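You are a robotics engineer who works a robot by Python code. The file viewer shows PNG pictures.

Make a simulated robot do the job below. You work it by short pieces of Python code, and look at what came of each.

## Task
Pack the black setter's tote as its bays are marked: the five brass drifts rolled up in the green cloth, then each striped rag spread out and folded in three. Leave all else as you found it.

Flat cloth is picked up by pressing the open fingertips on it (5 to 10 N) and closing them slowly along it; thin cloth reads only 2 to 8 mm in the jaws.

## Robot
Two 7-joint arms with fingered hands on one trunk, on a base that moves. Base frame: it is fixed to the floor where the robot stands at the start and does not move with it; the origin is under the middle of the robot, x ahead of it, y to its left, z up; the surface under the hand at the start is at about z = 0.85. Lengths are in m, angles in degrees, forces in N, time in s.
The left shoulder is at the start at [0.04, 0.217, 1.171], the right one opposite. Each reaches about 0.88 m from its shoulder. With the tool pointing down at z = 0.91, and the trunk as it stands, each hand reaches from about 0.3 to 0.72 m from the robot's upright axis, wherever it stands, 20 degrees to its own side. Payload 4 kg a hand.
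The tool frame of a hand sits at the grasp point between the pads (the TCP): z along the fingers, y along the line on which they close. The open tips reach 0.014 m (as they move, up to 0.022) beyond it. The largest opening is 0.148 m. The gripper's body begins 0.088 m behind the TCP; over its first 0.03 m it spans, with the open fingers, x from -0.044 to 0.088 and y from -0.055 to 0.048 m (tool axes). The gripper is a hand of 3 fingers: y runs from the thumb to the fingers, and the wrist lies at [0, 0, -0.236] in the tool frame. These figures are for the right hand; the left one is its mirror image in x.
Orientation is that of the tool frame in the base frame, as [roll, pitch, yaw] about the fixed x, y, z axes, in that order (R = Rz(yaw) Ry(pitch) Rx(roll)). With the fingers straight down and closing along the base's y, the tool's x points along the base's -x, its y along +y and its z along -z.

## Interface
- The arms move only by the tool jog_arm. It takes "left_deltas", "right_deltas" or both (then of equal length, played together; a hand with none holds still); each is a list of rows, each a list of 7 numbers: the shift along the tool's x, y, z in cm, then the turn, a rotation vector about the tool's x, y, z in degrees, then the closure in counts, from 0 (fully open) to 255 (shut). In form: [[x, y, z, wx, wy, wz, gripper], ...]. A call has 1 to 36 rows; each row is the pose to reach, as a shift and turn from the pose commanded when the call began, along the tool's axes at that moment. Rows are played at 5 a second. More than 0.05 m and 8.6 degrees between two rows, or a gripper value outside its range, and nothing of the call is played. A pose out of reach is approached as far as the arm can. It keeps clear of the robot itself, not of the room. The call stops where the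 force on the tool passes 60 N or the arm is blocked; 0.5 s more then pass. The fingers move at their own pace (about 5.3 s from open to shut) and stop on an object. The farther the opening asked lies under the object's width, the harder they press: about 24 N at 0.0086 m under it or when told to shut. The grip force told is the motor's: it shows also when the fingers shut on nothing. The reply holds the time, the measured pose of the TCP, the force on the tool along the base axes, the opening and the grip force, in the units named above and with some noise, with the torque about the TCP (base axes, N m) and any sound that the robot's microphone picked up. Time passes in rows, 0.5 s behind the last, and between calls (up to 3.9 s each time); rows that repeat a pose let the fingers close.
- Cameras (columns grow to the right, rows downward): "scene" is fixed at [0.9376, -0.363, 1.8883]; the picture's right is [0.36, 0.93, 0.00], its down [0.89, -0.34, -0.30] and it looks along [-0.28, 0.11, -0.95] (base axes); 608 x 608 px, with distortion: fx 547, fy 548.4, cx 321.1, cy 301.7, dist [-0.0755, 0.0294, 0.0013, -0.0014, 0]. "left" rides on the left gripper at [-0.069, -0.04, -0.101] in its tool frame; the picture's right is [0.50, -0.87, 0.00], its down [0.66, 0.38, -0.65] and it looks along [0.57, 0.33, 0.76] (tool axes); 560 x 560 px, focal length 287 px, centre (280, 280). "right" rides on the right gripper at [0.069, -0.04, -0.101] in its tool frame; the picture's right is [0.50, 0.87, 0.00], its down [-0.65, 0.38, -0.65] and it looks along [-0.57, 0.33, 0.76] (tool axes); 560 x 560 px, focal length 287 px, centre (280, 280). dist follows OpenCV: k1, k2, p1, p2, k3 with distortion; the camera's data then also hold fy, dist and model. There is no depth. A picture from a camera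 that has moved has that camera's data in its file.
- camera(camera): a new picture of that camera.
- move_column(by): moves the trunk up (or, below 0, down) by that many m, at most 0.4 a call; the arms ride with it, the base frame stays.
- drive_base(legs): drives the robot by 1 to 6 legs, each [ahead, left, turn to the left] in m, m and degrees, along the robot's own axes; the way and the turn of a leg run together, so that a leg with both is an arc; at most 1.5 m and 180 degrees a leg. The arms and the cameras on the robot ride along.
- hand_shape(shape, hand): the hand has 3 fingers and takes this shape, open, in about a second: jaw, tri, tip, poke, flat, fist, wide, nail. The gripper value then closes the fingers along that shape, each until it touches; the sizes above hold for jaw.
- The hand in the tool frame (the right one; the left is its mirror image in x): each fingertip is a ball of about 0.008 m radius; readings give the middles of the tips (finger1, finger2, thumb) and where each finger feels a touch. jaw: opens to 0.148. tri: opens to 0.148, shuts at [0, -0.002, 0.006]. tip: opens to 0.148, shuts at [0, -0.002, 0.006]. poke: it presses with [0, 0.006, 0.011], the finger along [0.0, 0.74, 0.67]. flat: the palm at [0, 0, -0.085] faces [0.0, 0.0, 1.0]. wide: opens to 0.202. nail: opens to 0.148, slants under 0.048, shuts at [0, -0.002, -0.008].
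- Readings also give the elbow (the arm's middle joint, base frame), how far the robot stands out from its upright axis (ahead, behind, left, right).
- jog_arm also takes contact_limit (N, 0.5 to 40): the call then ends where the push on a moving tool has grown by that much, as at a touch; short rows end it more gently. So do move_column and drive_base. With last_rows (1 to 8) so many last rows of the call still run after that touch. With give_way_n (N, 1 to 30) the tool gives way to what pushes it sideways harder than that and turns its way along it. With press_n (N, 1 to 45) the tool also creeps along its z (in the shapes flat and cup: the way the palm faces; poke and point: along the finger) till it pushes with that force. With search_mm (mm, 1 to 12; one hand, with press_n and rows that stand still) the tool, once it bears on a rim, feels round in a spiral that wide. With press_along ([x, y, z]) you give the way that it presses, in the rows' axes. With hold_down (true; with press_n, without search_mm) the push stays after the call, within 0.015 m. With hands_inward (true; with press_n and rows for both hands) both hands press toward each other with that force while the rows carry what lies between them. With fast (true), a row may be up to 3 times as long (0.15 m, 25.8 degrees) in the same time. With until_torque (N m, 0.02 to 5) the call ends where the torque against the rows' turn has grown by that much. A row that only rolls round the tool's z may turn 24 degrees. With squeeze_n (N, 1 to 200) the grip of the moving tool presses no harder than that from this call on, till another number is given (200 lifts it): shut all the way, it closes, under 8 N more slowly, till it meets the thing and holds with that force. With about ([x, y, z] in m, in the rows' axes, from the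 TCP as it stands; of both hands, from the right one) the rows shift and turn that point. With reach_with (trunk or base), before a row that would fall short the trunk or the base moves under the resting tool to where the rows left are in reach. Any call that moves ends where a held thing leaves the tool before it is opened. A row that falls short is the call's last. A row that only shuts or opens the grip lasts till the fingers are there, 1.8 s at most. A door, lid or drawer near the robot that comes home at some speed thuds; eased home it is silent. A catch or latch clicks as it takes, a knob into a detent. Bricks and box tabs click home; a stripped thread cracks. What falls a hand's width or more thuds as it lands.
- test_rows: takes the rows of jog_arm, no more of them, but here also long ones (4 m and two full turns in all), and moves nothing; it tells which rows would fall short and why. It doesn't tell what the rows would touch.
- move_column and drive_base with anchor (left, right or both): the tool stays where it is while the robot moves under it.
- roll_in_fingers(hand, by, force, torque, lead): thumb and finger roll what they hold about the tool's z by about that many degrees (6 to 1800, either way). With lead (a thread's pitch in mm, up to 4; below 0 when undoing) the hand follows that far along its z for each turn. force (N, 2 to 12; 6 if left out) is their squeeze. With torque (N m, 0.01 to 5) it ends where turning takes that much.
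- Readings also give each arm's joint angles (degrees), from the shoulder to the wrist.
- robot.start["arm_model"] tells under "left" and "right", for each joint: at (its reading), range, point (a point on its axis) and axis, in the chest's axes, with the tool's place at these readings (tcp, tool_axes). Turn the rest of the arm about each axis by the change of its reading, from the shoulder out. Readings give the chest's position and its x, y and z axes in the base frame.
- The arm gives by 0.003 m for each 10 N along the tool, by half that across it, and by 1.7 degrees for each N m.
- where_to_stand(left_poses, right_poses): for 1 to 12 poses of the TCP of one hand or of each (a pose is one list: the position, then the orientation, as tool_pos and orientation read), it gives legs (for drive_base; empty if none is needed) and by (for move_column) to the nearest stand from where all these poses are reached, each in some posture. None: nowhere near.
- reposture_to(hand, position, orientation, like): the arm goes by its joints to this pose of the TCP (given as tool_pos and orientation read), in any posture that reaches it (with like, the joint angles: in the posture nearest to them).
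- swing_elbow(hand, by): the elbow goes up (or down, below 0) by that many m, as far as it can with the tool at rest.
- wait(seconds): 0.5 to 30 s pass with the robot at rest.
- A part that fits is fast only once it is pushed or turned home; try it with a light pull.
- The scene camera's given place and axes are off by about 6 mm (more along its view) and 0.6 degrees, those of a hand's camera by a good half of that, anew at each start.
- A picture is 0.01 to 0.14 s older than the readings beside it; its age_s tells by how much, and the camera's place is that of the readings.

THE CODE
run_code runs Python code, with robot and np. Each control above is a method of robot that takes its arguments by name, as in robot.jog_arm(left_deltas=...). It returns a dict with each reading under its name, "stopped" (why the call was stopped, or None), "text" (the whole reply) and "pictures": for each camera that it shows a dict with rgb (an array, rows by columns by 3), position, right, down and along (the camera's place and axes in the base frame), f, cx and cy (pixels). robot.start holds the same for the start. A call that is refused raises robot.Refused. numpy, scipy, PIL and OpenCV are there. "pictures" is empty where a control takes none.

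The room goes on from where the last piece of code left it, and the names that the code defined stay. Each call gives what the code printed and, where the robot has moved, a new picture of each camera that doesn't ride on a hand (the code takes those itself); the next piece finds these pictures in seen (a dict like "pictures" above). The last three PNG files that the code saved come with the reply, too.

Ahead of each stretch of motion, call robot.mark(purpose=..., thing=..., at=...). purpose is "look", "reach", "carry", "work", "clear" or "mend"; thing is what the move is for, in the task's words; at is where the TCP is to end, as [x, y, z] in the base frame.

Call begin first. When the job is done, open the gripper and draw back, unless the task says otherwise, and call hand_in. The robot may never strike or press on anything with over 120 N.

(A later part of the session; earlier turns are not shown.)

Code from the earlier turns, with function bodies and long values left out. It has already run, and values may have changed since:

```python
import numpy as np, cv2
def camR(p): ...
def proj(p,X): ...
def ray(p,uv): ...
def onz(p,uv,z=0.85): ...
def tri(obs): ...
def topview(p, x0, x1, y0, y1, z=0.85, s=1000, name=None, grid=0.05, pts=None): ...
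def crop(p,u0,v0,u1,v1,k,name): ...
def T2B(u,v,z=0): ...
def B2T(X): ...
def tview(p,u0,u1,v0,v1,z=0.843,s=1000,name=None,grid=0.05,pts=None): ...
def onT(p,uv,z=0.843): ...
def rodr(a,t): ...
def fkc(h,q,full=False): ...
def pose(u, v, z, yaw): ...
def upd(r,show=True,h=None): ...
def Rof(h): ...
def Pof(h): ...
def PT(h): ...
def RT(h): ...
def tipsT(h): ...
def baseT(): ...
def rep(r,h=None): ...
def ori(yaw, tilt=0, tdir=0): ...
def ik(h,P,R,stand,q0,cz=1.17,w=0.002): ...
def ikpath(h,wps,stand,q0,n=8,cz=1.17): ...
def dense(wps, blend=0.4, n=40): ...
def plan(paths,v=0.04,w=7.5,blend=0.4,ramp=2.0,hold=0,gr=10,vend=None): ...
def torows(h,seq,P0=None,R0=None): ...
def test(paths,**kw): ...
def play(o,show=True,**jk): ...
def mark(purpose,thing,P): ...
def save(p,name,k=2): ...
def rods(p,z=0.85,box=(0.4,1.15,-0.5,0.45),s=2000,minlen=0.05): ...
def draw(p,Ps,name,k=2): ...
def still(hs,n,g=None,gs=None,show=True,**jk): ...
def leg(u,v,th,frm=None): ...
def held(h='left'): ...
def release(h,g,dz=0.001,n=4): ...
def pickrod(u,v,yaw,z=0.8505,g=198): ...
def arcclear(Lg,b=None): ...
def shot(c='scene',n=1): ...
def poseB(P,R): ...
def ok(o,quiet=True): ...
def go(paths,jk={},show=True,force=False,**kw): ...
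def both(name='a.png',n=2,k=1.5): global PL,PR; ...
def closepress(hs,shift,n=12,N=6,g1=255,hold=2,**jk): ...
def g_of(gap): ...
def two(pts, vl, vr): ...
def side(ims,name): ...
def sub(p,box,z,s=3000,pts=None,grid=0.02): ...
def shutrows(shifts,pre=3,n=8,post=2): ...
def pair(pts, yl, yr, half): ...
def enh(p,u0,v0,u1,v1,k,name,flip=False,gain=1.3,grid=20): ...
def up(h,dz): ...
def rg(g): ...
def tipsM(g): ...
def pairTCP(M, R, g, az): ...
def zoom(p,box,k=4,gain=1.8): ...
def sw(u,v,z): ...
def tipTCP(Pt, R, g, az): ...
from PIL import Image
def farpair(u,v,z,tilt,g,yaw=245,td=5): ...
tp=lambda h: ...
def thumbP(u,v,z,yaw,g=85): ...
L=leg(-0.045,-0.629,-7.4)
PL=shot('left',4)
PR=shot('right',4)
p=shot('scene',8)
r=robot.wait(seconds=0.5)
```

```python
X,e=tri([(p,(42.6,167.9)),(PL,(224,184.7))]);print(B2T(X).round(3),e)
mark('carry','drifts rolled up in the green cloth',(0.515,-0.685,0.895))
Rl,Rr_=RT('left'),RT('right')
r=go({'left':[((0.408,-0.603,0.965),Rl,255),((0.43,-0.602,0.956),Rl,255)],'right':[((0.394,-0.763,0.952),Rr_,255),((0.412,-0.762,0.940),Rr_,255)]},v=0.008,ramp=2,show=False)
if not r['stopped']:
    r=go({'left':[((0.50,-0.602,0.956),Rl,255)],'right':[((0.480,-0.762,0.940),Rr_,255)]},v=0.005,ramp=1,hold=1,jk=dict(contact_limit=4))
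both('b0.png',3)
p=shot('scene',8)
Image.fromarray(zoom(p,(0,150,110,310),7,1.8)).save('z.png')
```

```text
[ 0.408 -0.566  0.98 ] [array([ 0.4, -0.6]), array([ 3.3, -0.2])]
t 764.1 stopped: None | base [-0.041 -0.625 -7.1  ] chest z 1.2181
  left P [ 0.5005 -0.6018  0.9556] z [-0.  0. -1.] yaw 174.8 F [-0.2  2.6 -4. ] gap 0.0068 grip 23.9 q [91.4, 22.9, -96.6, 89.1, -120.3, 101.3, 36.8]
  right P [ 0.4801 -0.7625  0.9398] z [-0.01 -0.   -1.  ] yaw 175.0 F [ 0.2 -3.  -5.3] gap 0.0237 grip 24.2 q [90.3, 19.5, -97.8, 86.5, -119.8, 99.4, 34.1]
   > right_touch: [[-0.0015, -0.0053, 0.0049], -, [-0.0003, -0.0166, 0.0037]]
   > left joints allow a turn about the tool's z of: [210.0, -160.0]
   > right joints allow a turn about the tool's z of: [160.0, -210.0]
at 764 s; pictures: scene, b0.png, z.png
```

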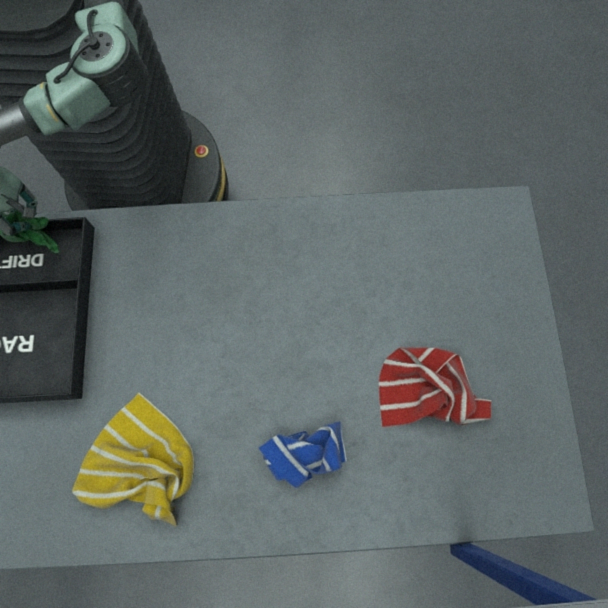

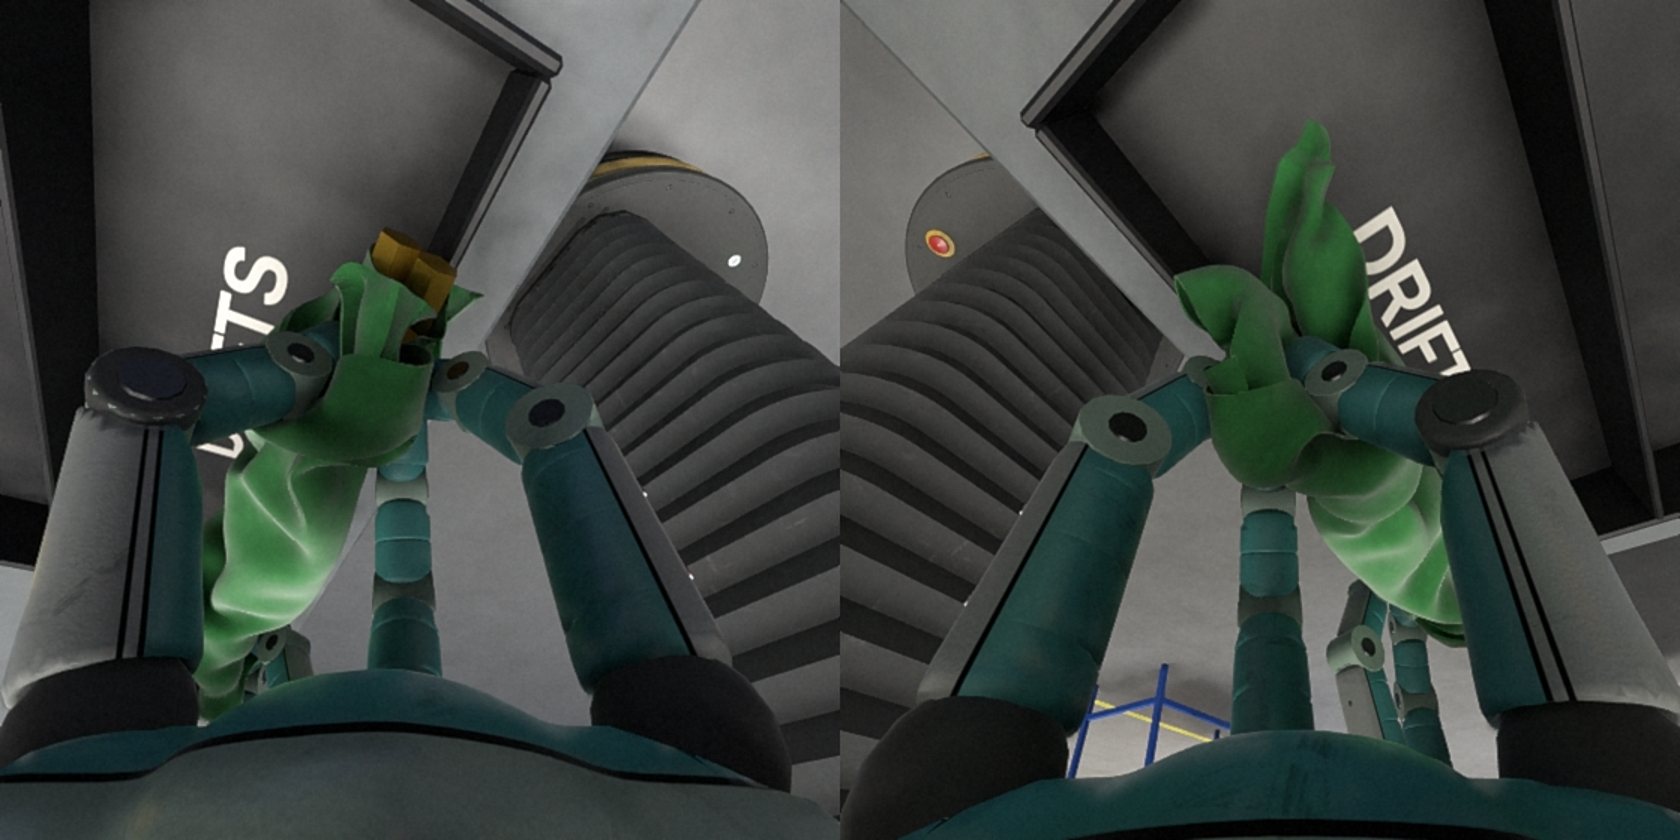

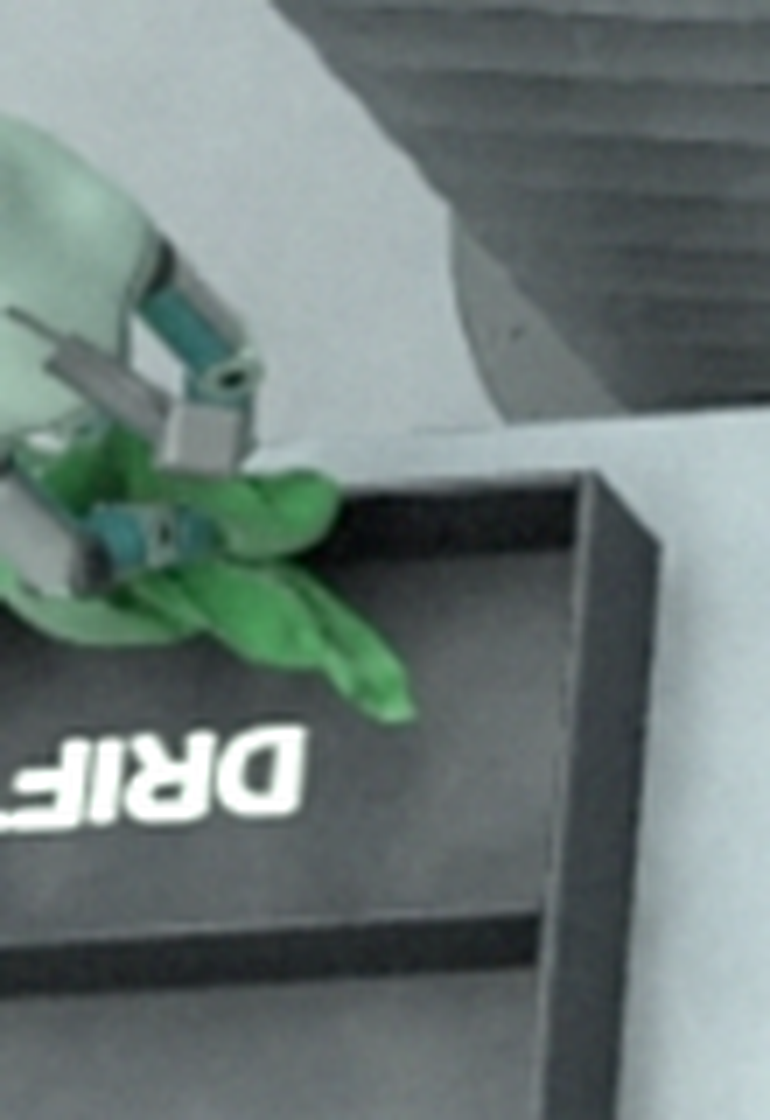

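```python
r=go({'left':[((0.507,-0.602,0.952),Rl,255),((0.509,-0.602,0.925),Rl,255)],'right':[((0.489,-0.762,0.937),Rr_,255),((0.491,-0.762,0.915),Rr_,255)]},v=0.004,ramp=1,hold=2,jk=dict(contact_limit=4))
both('b0.png',3)
p=shot('scene',8)
Image.fromarray(zoom(p,(0,150,110,310),7,1.8)).save('z.png')
```

```text
t 766.9 stopped: None | base [-0.041 -0.625 -7.1  ] chest z 1.2181
  left P [ 0.5095 -0.6018  0.9259] z [-0.  0. -1.] yaw 174.8 F [-0.2  3.1 -3.7] gap 0.0068 grip 24.0 q [88.4, 22.2, -97.3, 86.0, -121.4, 98.5, 36.1]
  right P [ 0.4913 -0.7626  0.9147] z [-0.   -0.01 -1.  ] yaw 175.5 F [-0.1 -3.5 -5.2] gap 0.0235 grip 24.2 q [87.8, 18.1, -98.6, 82.8, -120.7, 96.9, 32.6]
   > left_mean force: [1.08, 3.21, -3.69]
   > right_mean force: [-1.27, -3.68, -5.26]
   > right_touch: [[-0.0015, -0.005, 0.0043], -, [-0.0008, -0.0168, 0.0042]]
   > left joints allow a turn about the tool's z of: [210.0, -160.0]
   > right joints allow a turn about the tool's z of: [160.0, -210.0]
at 767 s; pictures: scene, b0.png, z.png
```

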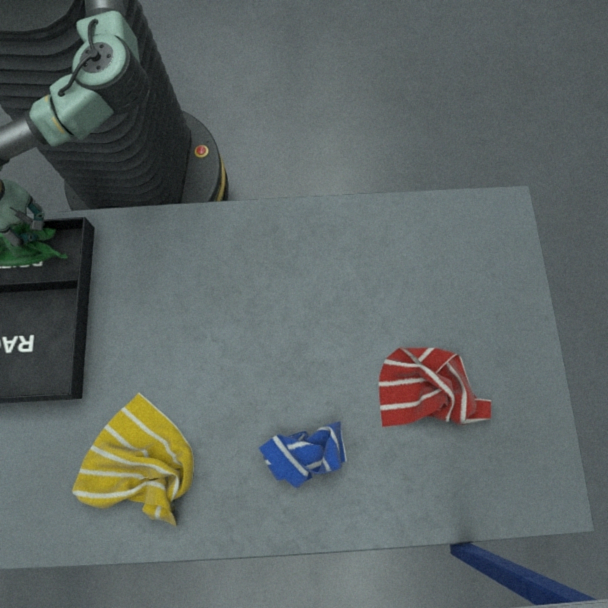

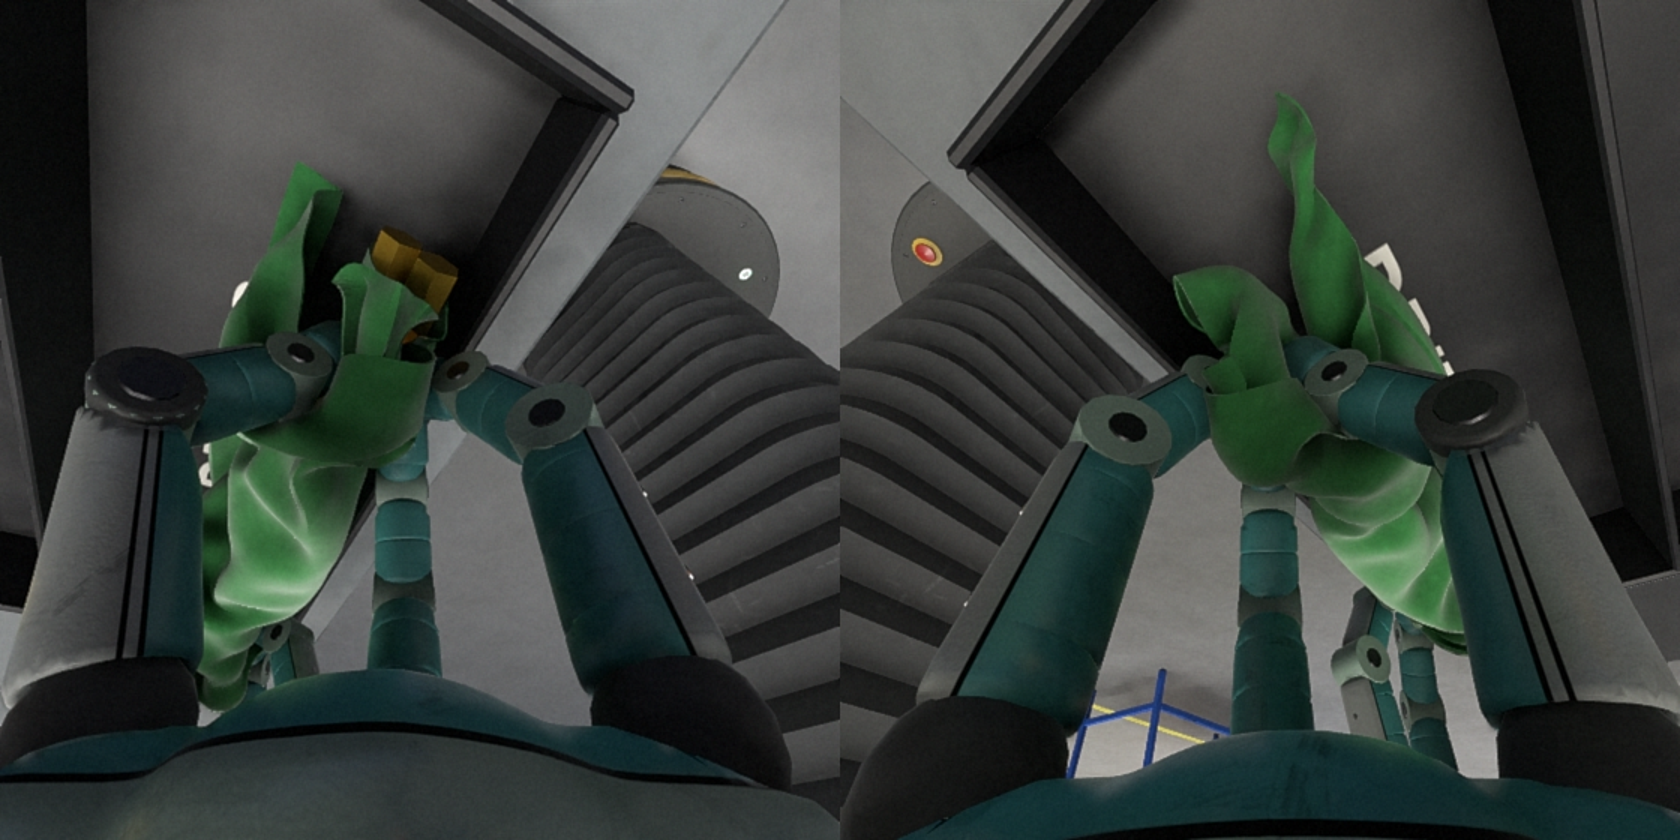

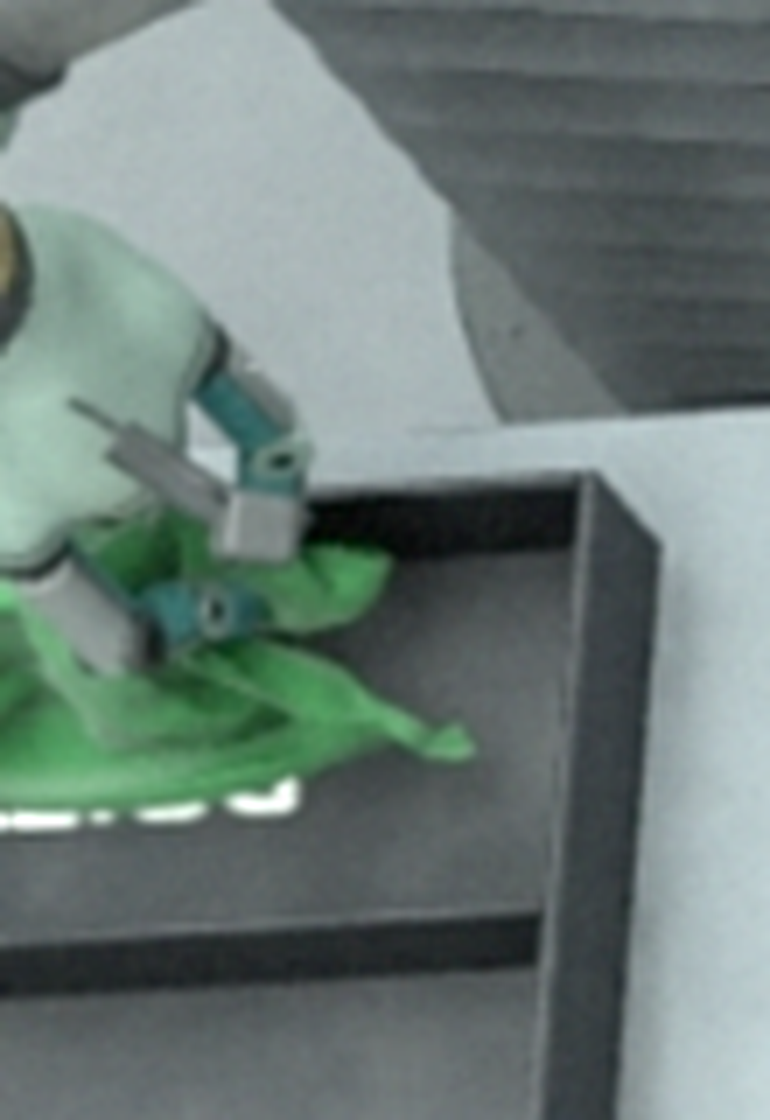

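```python
mark('mend','drifts rolled up in the green cloth',(0.445,-0.685,0.95))
def hold2(u,z,tilt,du=0.017,dz=0.007,vl=-0.600,vr=-0.7625):
    R_=ori(175,tilt,0);return ((u+du,vl,z+dz),R_,255),((u,vr,z),R_,255)
def path2(pts):
    w=[hold2(*p) for p in pts];return {'left':[a for a,b in w],'right':[b for a,b in w]}
r=go(path2([(0.494,0.96,-5),(0.47,0.992,-18),(0.44,0.985,-28),(0.437,0.947,-28)]),v=0.008,w=3,ramp=2,hold=4)
both('b0.png',3)
p=shot('scene',8)
Image.fromarray(zoom(p,(0,130,110,290),7,1.8)).save('z.png')
```

```text
t 772.0 stopped: None | base [-0.041 -0.625 -7.1  ] chest z 1.2181
  left P [ 0.4544 -0.6003  0.953 ] z [-0.47 -0.   -0.88] yaw 174.5 F [ 0.7  2.6 -3.2] gap 0.0068 grip 24.0 q [89.5, 17.5, -99.9, 69.4, -102.5, 116.7, 14.2]
  right P [ 0.4377 -0.7613  0.9474] z [-0.47  0.   -0.88] yaw 174.5 F [-0.3 -2.5 -4.1] gap 0.0237 grip 23.4 q [91.2, 10.7, -105.5, 63.6, -103.4, 119.7, 7.6]
   > left_mean force: [1.68, 2.27, -3.43]
   > right_mean force: [-1.1, -2.25, -4.12]
   > right_touch: [[-0.0003, -0.0054, 0.0038], -, [0.0016, -0.0172, 0.0035]]
   > left joints allow a turn about the tool's z of: [180.0, -180.0]
   > right joints allow a turn about the tool's z of: [170.0, -180.0]
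at 772 s; pictures: scene, b0.png, z.png
```

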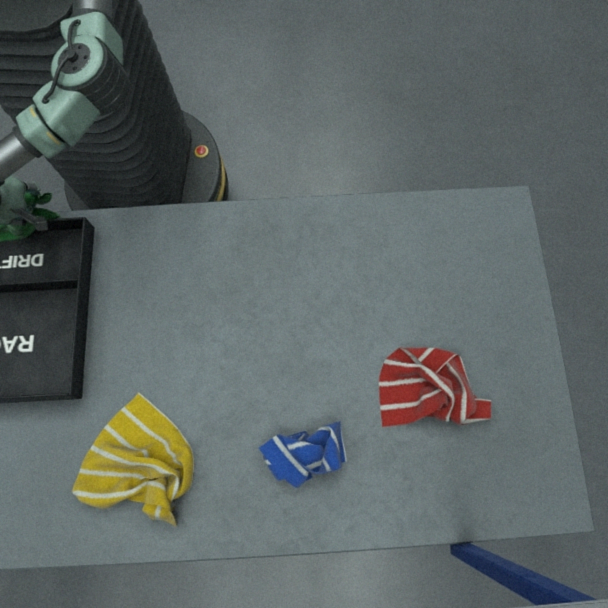

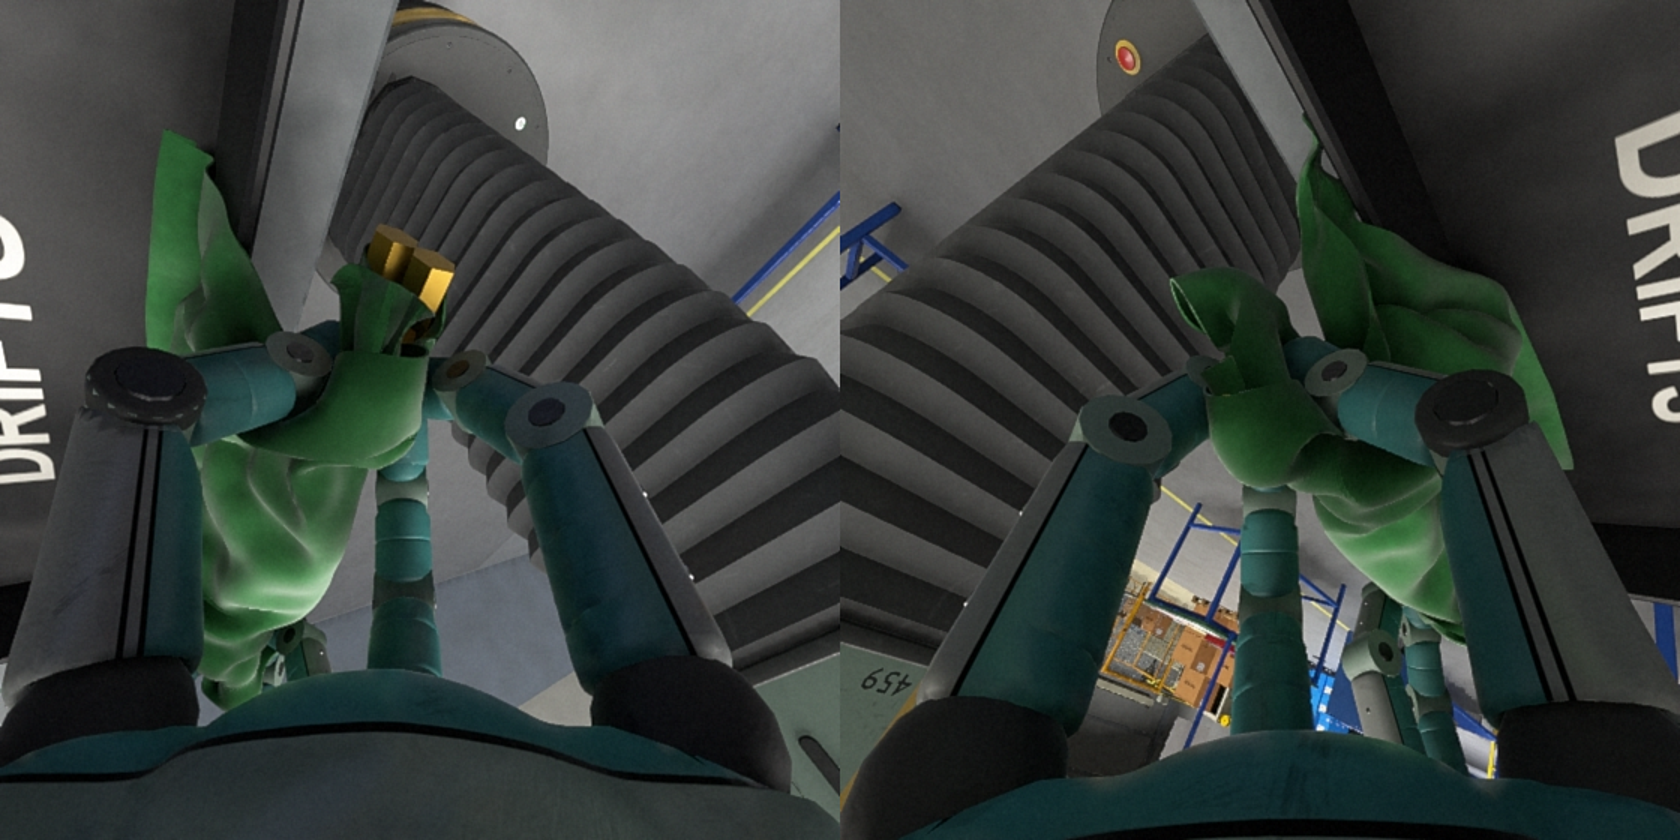

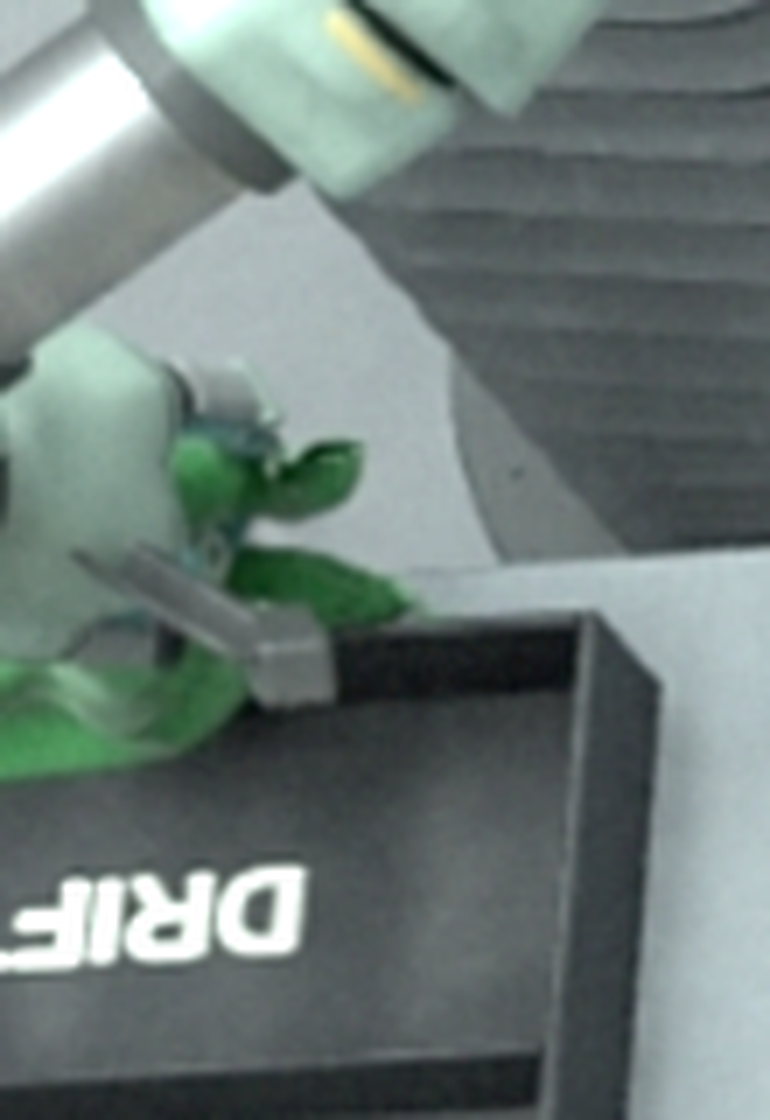

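```python
r=go(path2([(0.415,0.975,-30),(0.398,0.972,-32),(0.402,0.947,-32)]),v=0.008,w=3,ramp=2,hold=4)
both('b0.png',3)
p=shot('scene',8)
Image.fromarray(zoom(p,(0,130,110,290),7,1.8)).save('z.png')
```

```text
t 776.1 stopped: None | base [-0.041 -0.625 -7.1  ] chest z 1.2181
  left P [ 0.4178 -0.6006  0.9549] z [-0.53 -0.01 -0.85] yaw 173.9 F [ 1.1  0.1 -3.8] gap 0.0068 grip 24.2 q [88.1, 19.9, -98.3, 76.4, -100.2, 116.7, 18.8]
  right P [ 0.401  -0.762   0.9472] z [-0.53  0.   -0.85] yaw 173.8 F [-0.4 -0.1 -3.4] gap 0.0237 grip 23.8 q [90.5, 13.8, -104.7, 71.9, -102.0, 120.0, 13.0]
   > left_mean force: [1.36, -0.14, -3.83]
   > right_mean force: [-0.58, -0.1, -3.71]
   > right_touch: [[-0.0011, -0.0046, 0.004], [-0.0147, -0.003, 0.004], [0.0013, -0.0177, 0.0039]]
   > left joints allow a turn about the tool's z of: [190.0, -160.0]
   > right joints allow a turn about the tool's z of: [180.0, -180.0]
at 776 s; pictures: scene, b0.png, z.png
```

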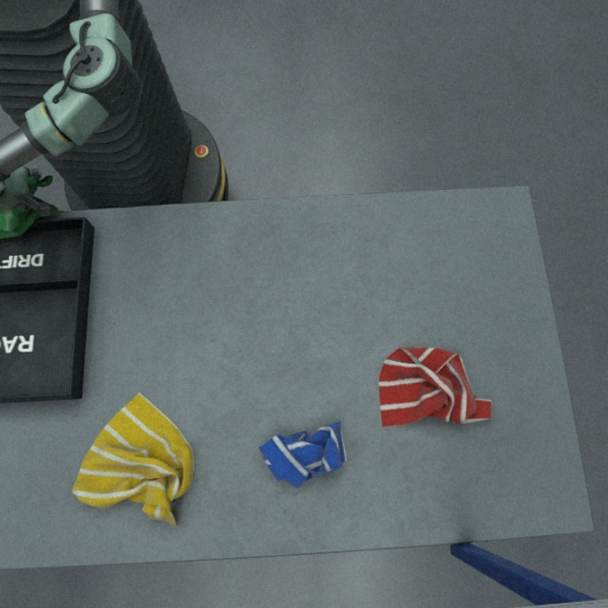

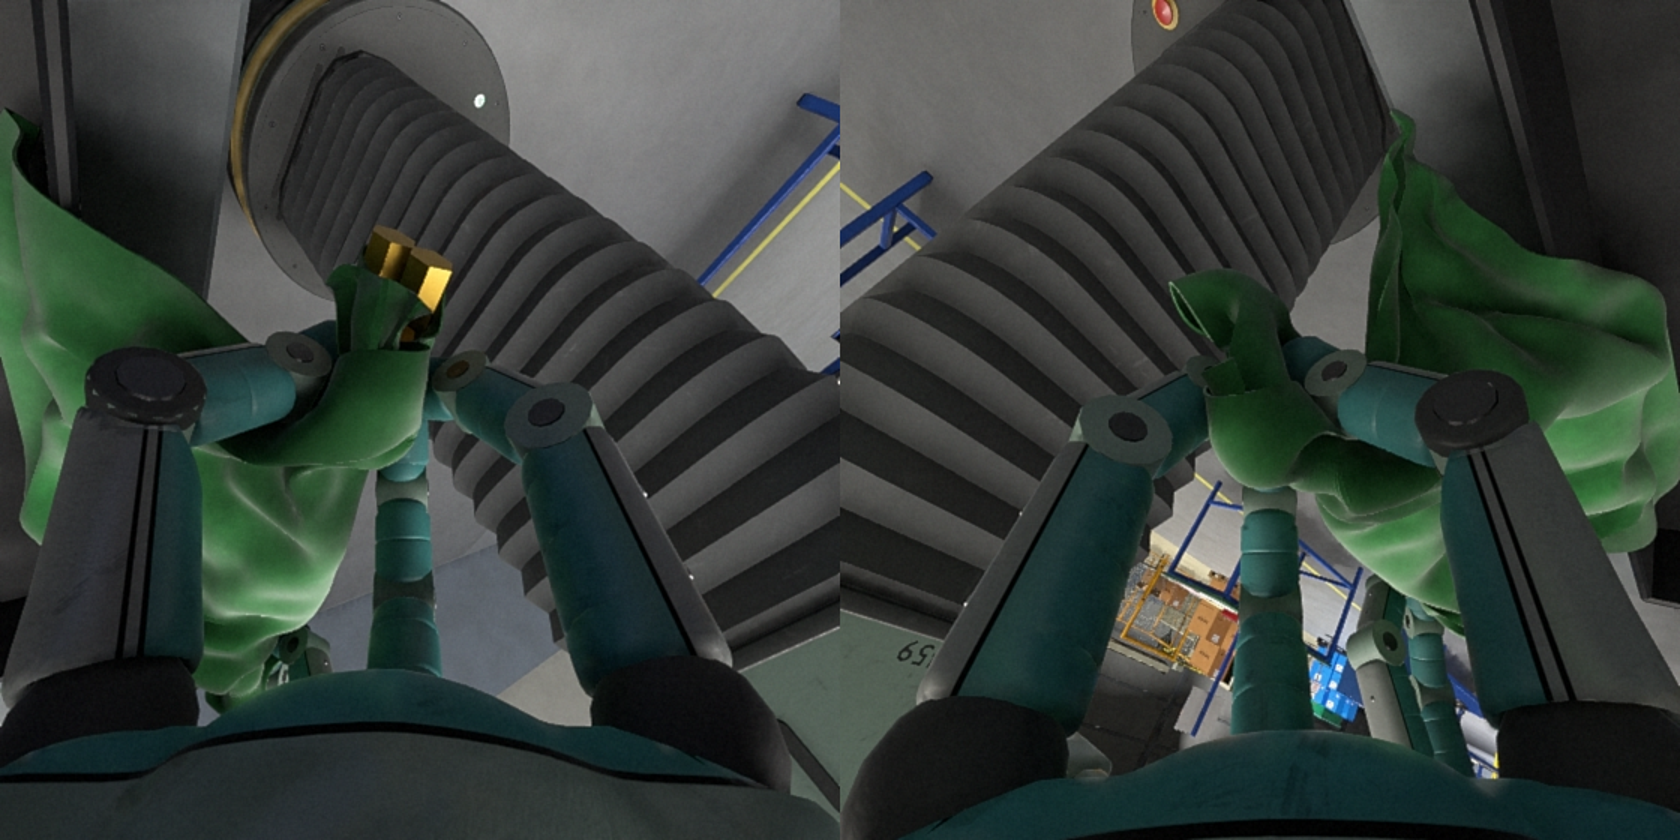

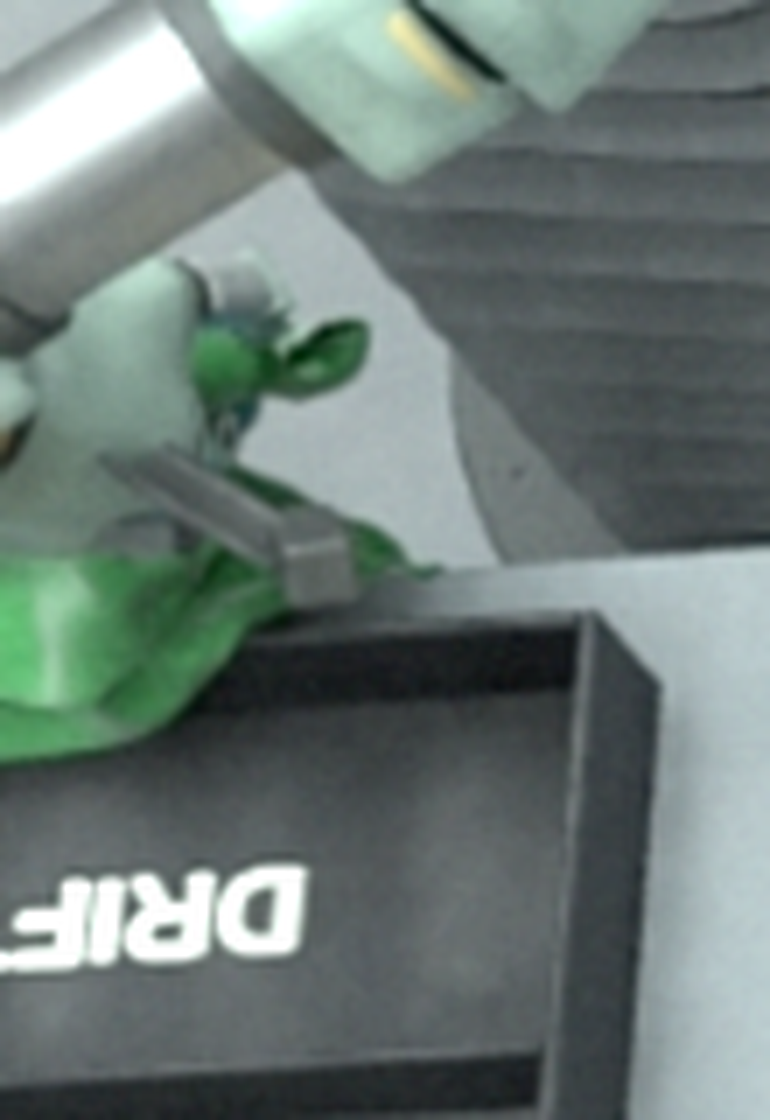

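```python
r=go(path2([(0.375,0.965,-32),(0.358,0.965,-32)]),v=0.008,w=3,ramp=2,hold=6)
both('b0.png',2)
p=shot('scene',6)
Image.fromarray(zoom(p,(0,110,110,270),7,1.8)).save('z.png')
```

```text
t 779.3 stopped: None | base [-0.041 -0.625 -7.1  ] chest z 1.2181
  left P [ 0.3744 -0.6004  0.9724] z [-0.53  0.   -0.85] yaw 174.2 F [ 0.6 -0.8 -4. ] gap 0.0068 grip 23.7 q [88.0, 23.3, -94.8, 89.3, -99.5, 114.8, 30.0]
  right P [ 0.3574 -0.7623  0.9657] z [-0.53  0.   -0.85] yaw 174.2 F [-0.3  1.2 -3.4] gap 0.0237 grip 24.2 q [91.1, 19.2, -101.1, 86.2, -101.2, 118.3, 23.3]
   > left_mean force: [0.44, -1.23, -3.88]
   > right_mean force: [0.01, 1.18, -3.59]
   > right_touch: [[-0.0009, -0.0049, 0.0042], [-0.015, -0.0025, 0.004], [0.0008, -0.0166, 0.004]]
   > left joints allow a turn about the tool's z of: [200.0, -170.0]
   > right joints allow a turn about the tool's z of: [170.0, -190.0]
at 780 s; pictures: scene, b0.png, z.png
```

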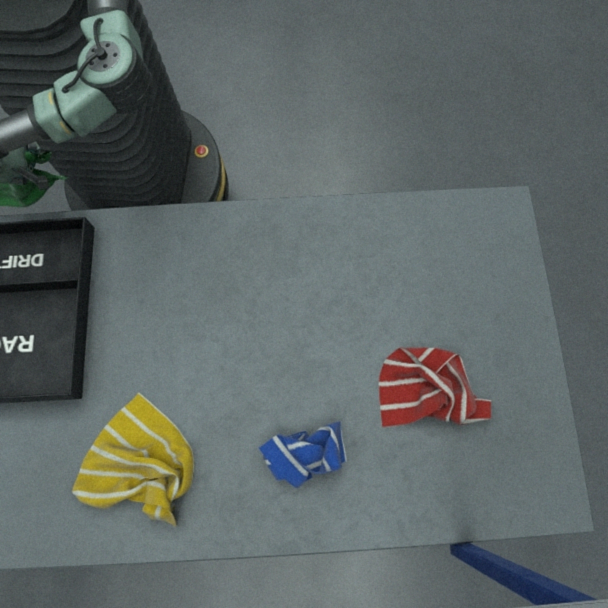

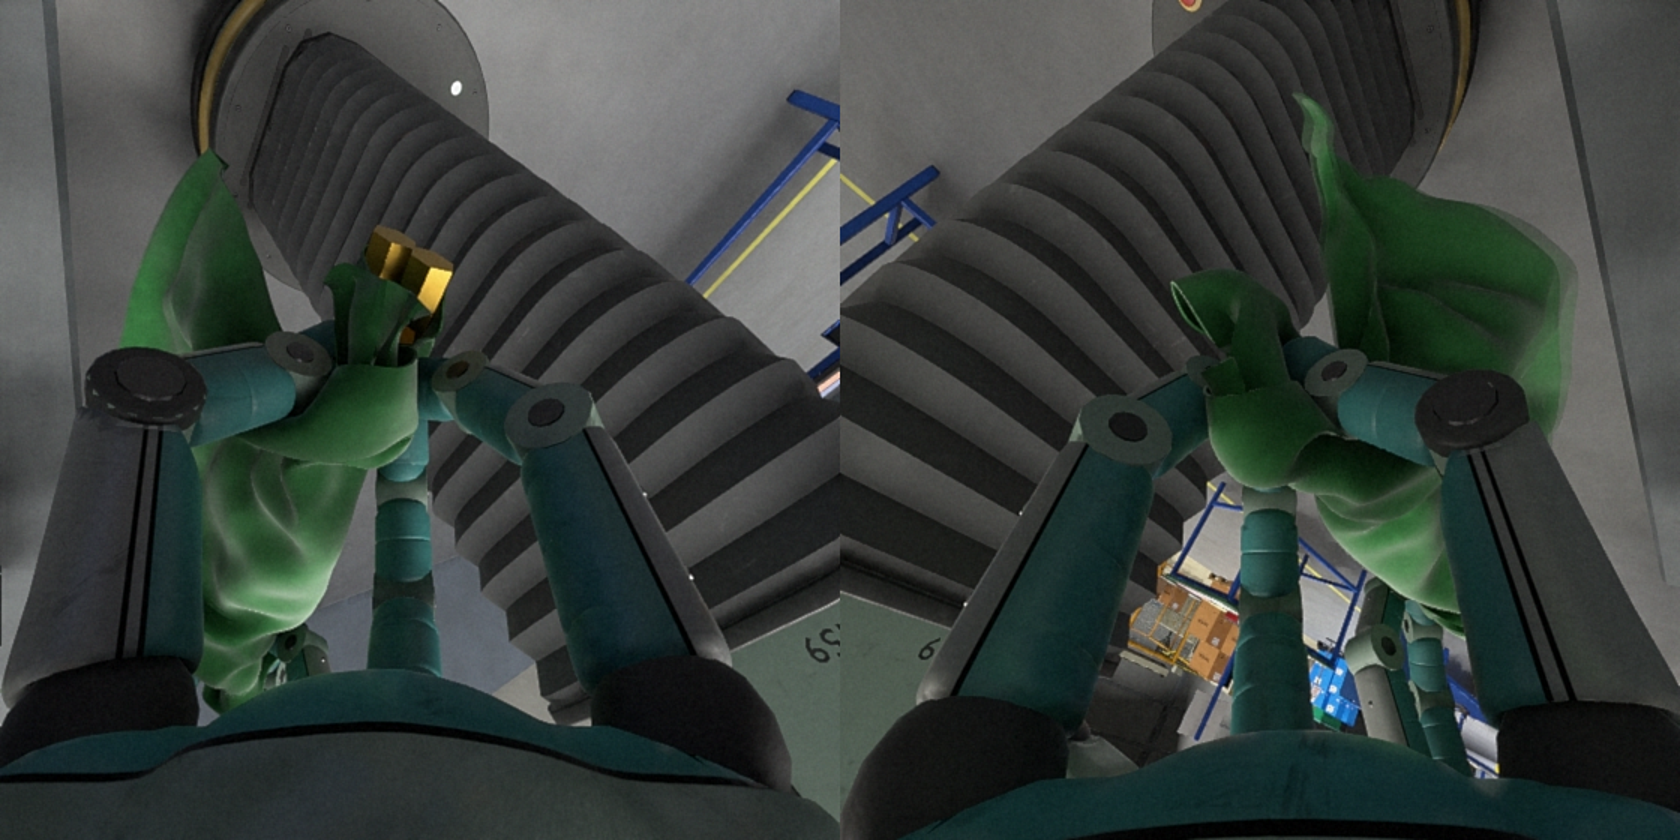

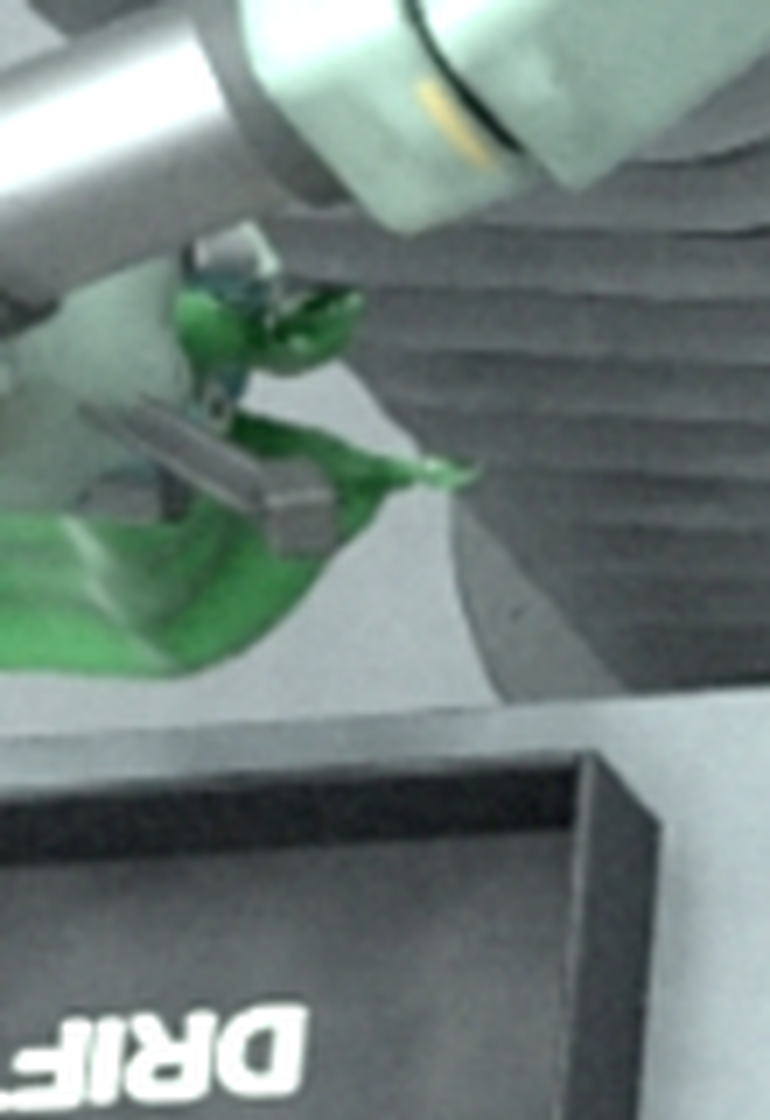

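```python
mark('carry','drifts rolled up in the green cloth',(0.50,-0.685,0.90))
r=go(path2([(0.39,0.949,-32,0.017,0.0),(0.473,0.949,-32,0.017,0.0)]),v=0.007,w=3,ramp=2,hold=3)
if not r['stopped']:
    r=go(path2([(0.474,0.932,-32,0.017,-0.002)]),v=0.0015,ramp=0.5,hold=2,jk=dict(contact_limit=3))
both('b0.png',2)
p=shot('scene',6)
Image.fromarray(zoom(p,(0,140,110,300),7,1.8)).save('z.png')
```

```text
t 785.9 stopped: None | base [-0.041 -0.625 -7.1  ] chest z 1.2181
  left P [ 0.4899 -0.5996  0.9483] z [-0.53  0.   -0.85] yaw 174.2 F [ 1.  -1.4 -3.3] gap 0.0068 grip 23.6 q [89.9, 9.5, -107.3, 47.7, -100.1, 124.7, -4.8]
  right P [ 0.4763 -0.7621  0.9479] z [-0.53 -0.   -0.85] yaw 174.1 F [-0.5  0.9 -4.2] gap 0.0237 grip 24.2 q [90.7, -1.5, -116.6, 34.9, -101.7, 131.5, -17.1]
   > left_mean force: [0.32, -0.66, -3.28]
   > right_mean force: [-0.26, 0.38, -4.1]
   > right_touch: [[-0.0011, -0.005, 0.0044], [-0.0151, -0.0031, 0.0044], [0.0008, -0.0174, 0.0041]]
   > left joints allow a turn about the tool's z of: [160.0, -180.0]
   > right joints allow a turn about the tool's z of: [200.0, -150.0]
t 789.0 stopped: stopped in row 13 (left hand): the force on the tool changed by as much as was asked; the commanded pose now lies on the row's line, as far along as the tool got | base [-0.041 -0.625 -7.1  ] chest z 1.2181
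  left P [ 0.4914 -0.6005  0.9337] z [-0.53  0.   -0.85] yaw 174.2 F [ 0.3 -0.4 -1.9] gap 0.0065 grip 24.2 q [88.4, 8.6, -107.7, 45.5, -100.2, 123.9, -5.8]
  right P [ 0.4735 -0.7627  0.9357] z [-0.53 -0.   -0.85] yaw 174.0 F [-0.3  0.4 -3.9] gap 0.0235 grip 23.8 q [89.6, -0.9, -115.9, 36.0, -101.6, 129.6, -15.2]
   > right_touch: [[-0.0012, -0.0055, 0.0042], -, [0.0012, -0.0169, 0.0038]]
   > left joints allow a turn about the tool's z of: [160.0, -180.0]
   > right joints allow a turn about the tool's z of: [190.0, -150.0]
   > stopped in row 13 (left hand): the force on the tool changed by as much as was asked; the commanded pose now lies on the row's line, as far along as the tool got
at 790 s; pictures: scene, b0.png, z.png
```

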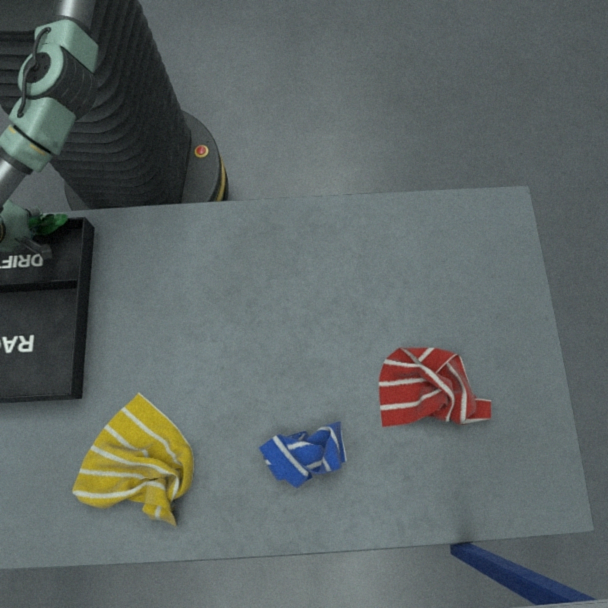

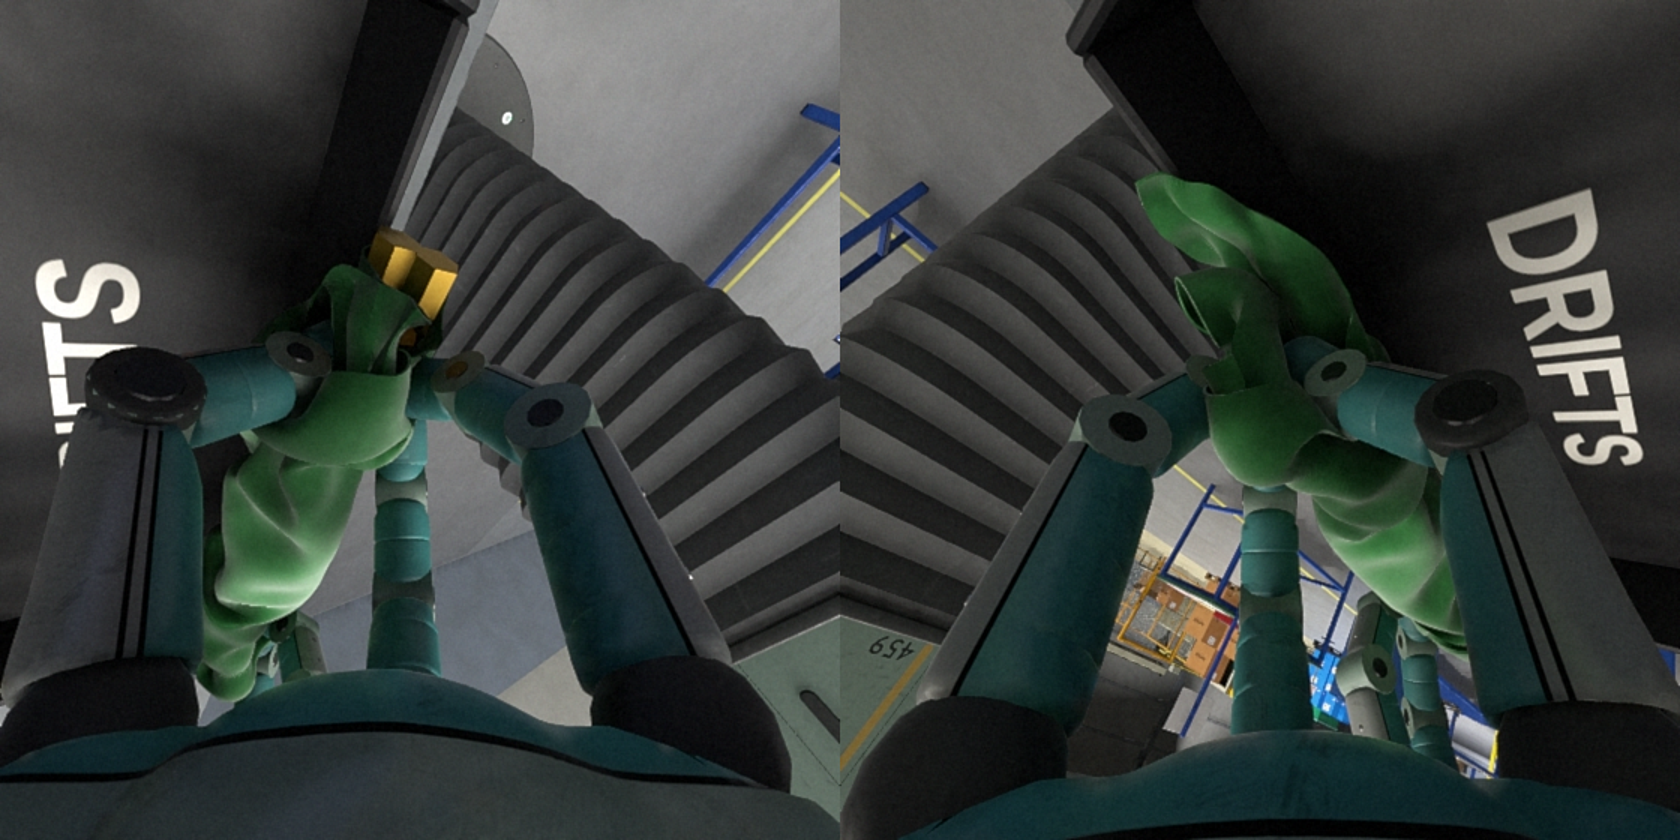

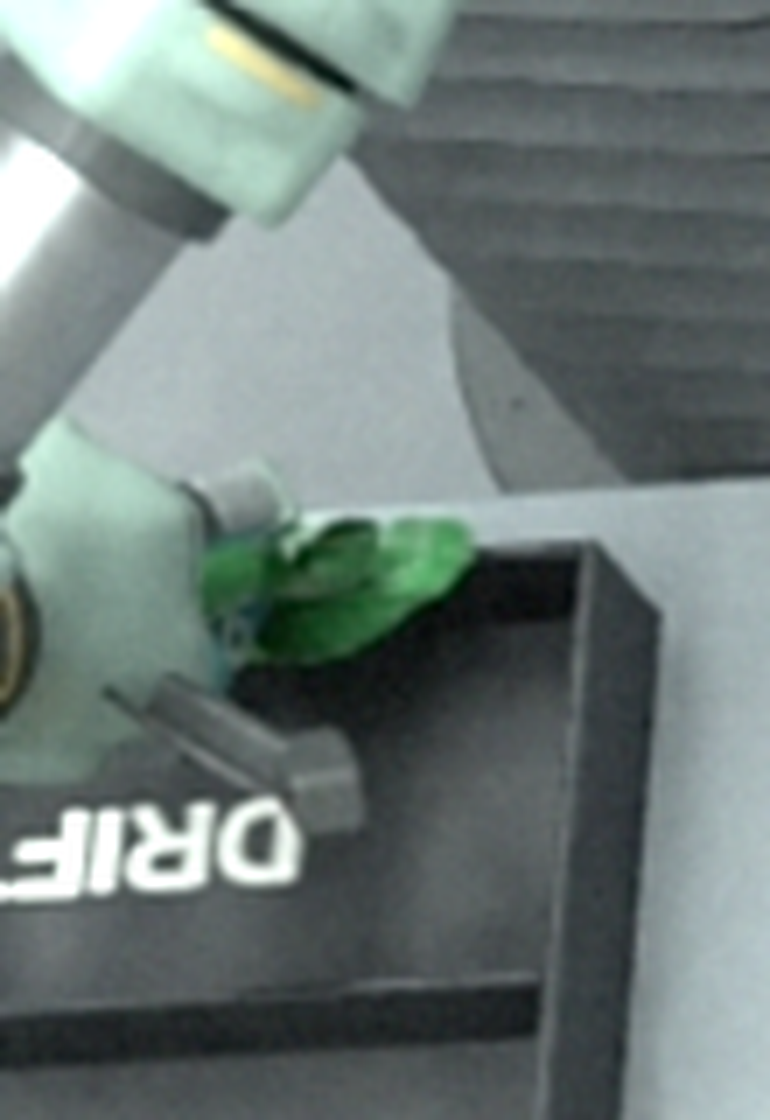

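```python
o=plan(path2([(0.484,0.9345,-30,0.018,-0.001),(0.494,0.929,-27,0.018,-0.001),(0.500,0.918,-25,0.018,-0.001),(0.501,0.900,-24,0.018,-0.001)]),v=0.003,w=1.5,ramp=1,hold=2)
if ok(o):
    r=play(o,contact_limit=5)
    both('b0.png',2)
    p=shot('scene',6)
    Image.fromarray(zoom(p,(0,160,110,320),7,1.8)).save('z.png')
```

```text
t 795.3 stopped: None | base [-0.041 -0.625 -7.1  ] chest z 1.2181
  left P [ 0.5181 -0.5999  0.8992] z [-0.41 -0.   -0.91] yaw 174.3 F [ 0.3 -2.  -2.6] gap 0.0064 grip 23.8 q [85.9, 8.7, -105.9, 44.9, -102.4, 114.0, -1.3]
  right P [ 0.4979 -0.7626  0.8998] z [-0.41 -0.   -0.91] yaw 174.7 F [ 0.6  2.4 -4.9] gap 0.0235 grip 24.1 q [86.7, -0.8, -112.8, 35.4, -102.3, 118.2, -8.9]
   > left_mean force: [0.04, -1.86, -2.89]
   > right_mean force: [0.26, 1.38, -5.03]
   > right_touch: [[-0.0009, -0.0057, 0.0039], -, [0.0006, -0.0163, 0.0033]]
   > left joints allow a turn about the tool's z of: [170.0, -180.0]
   > right joints allow a turn about the tool's z of: [180.0, -160.0]
at 796 s; pictures: scene, b0.png, z.png
```

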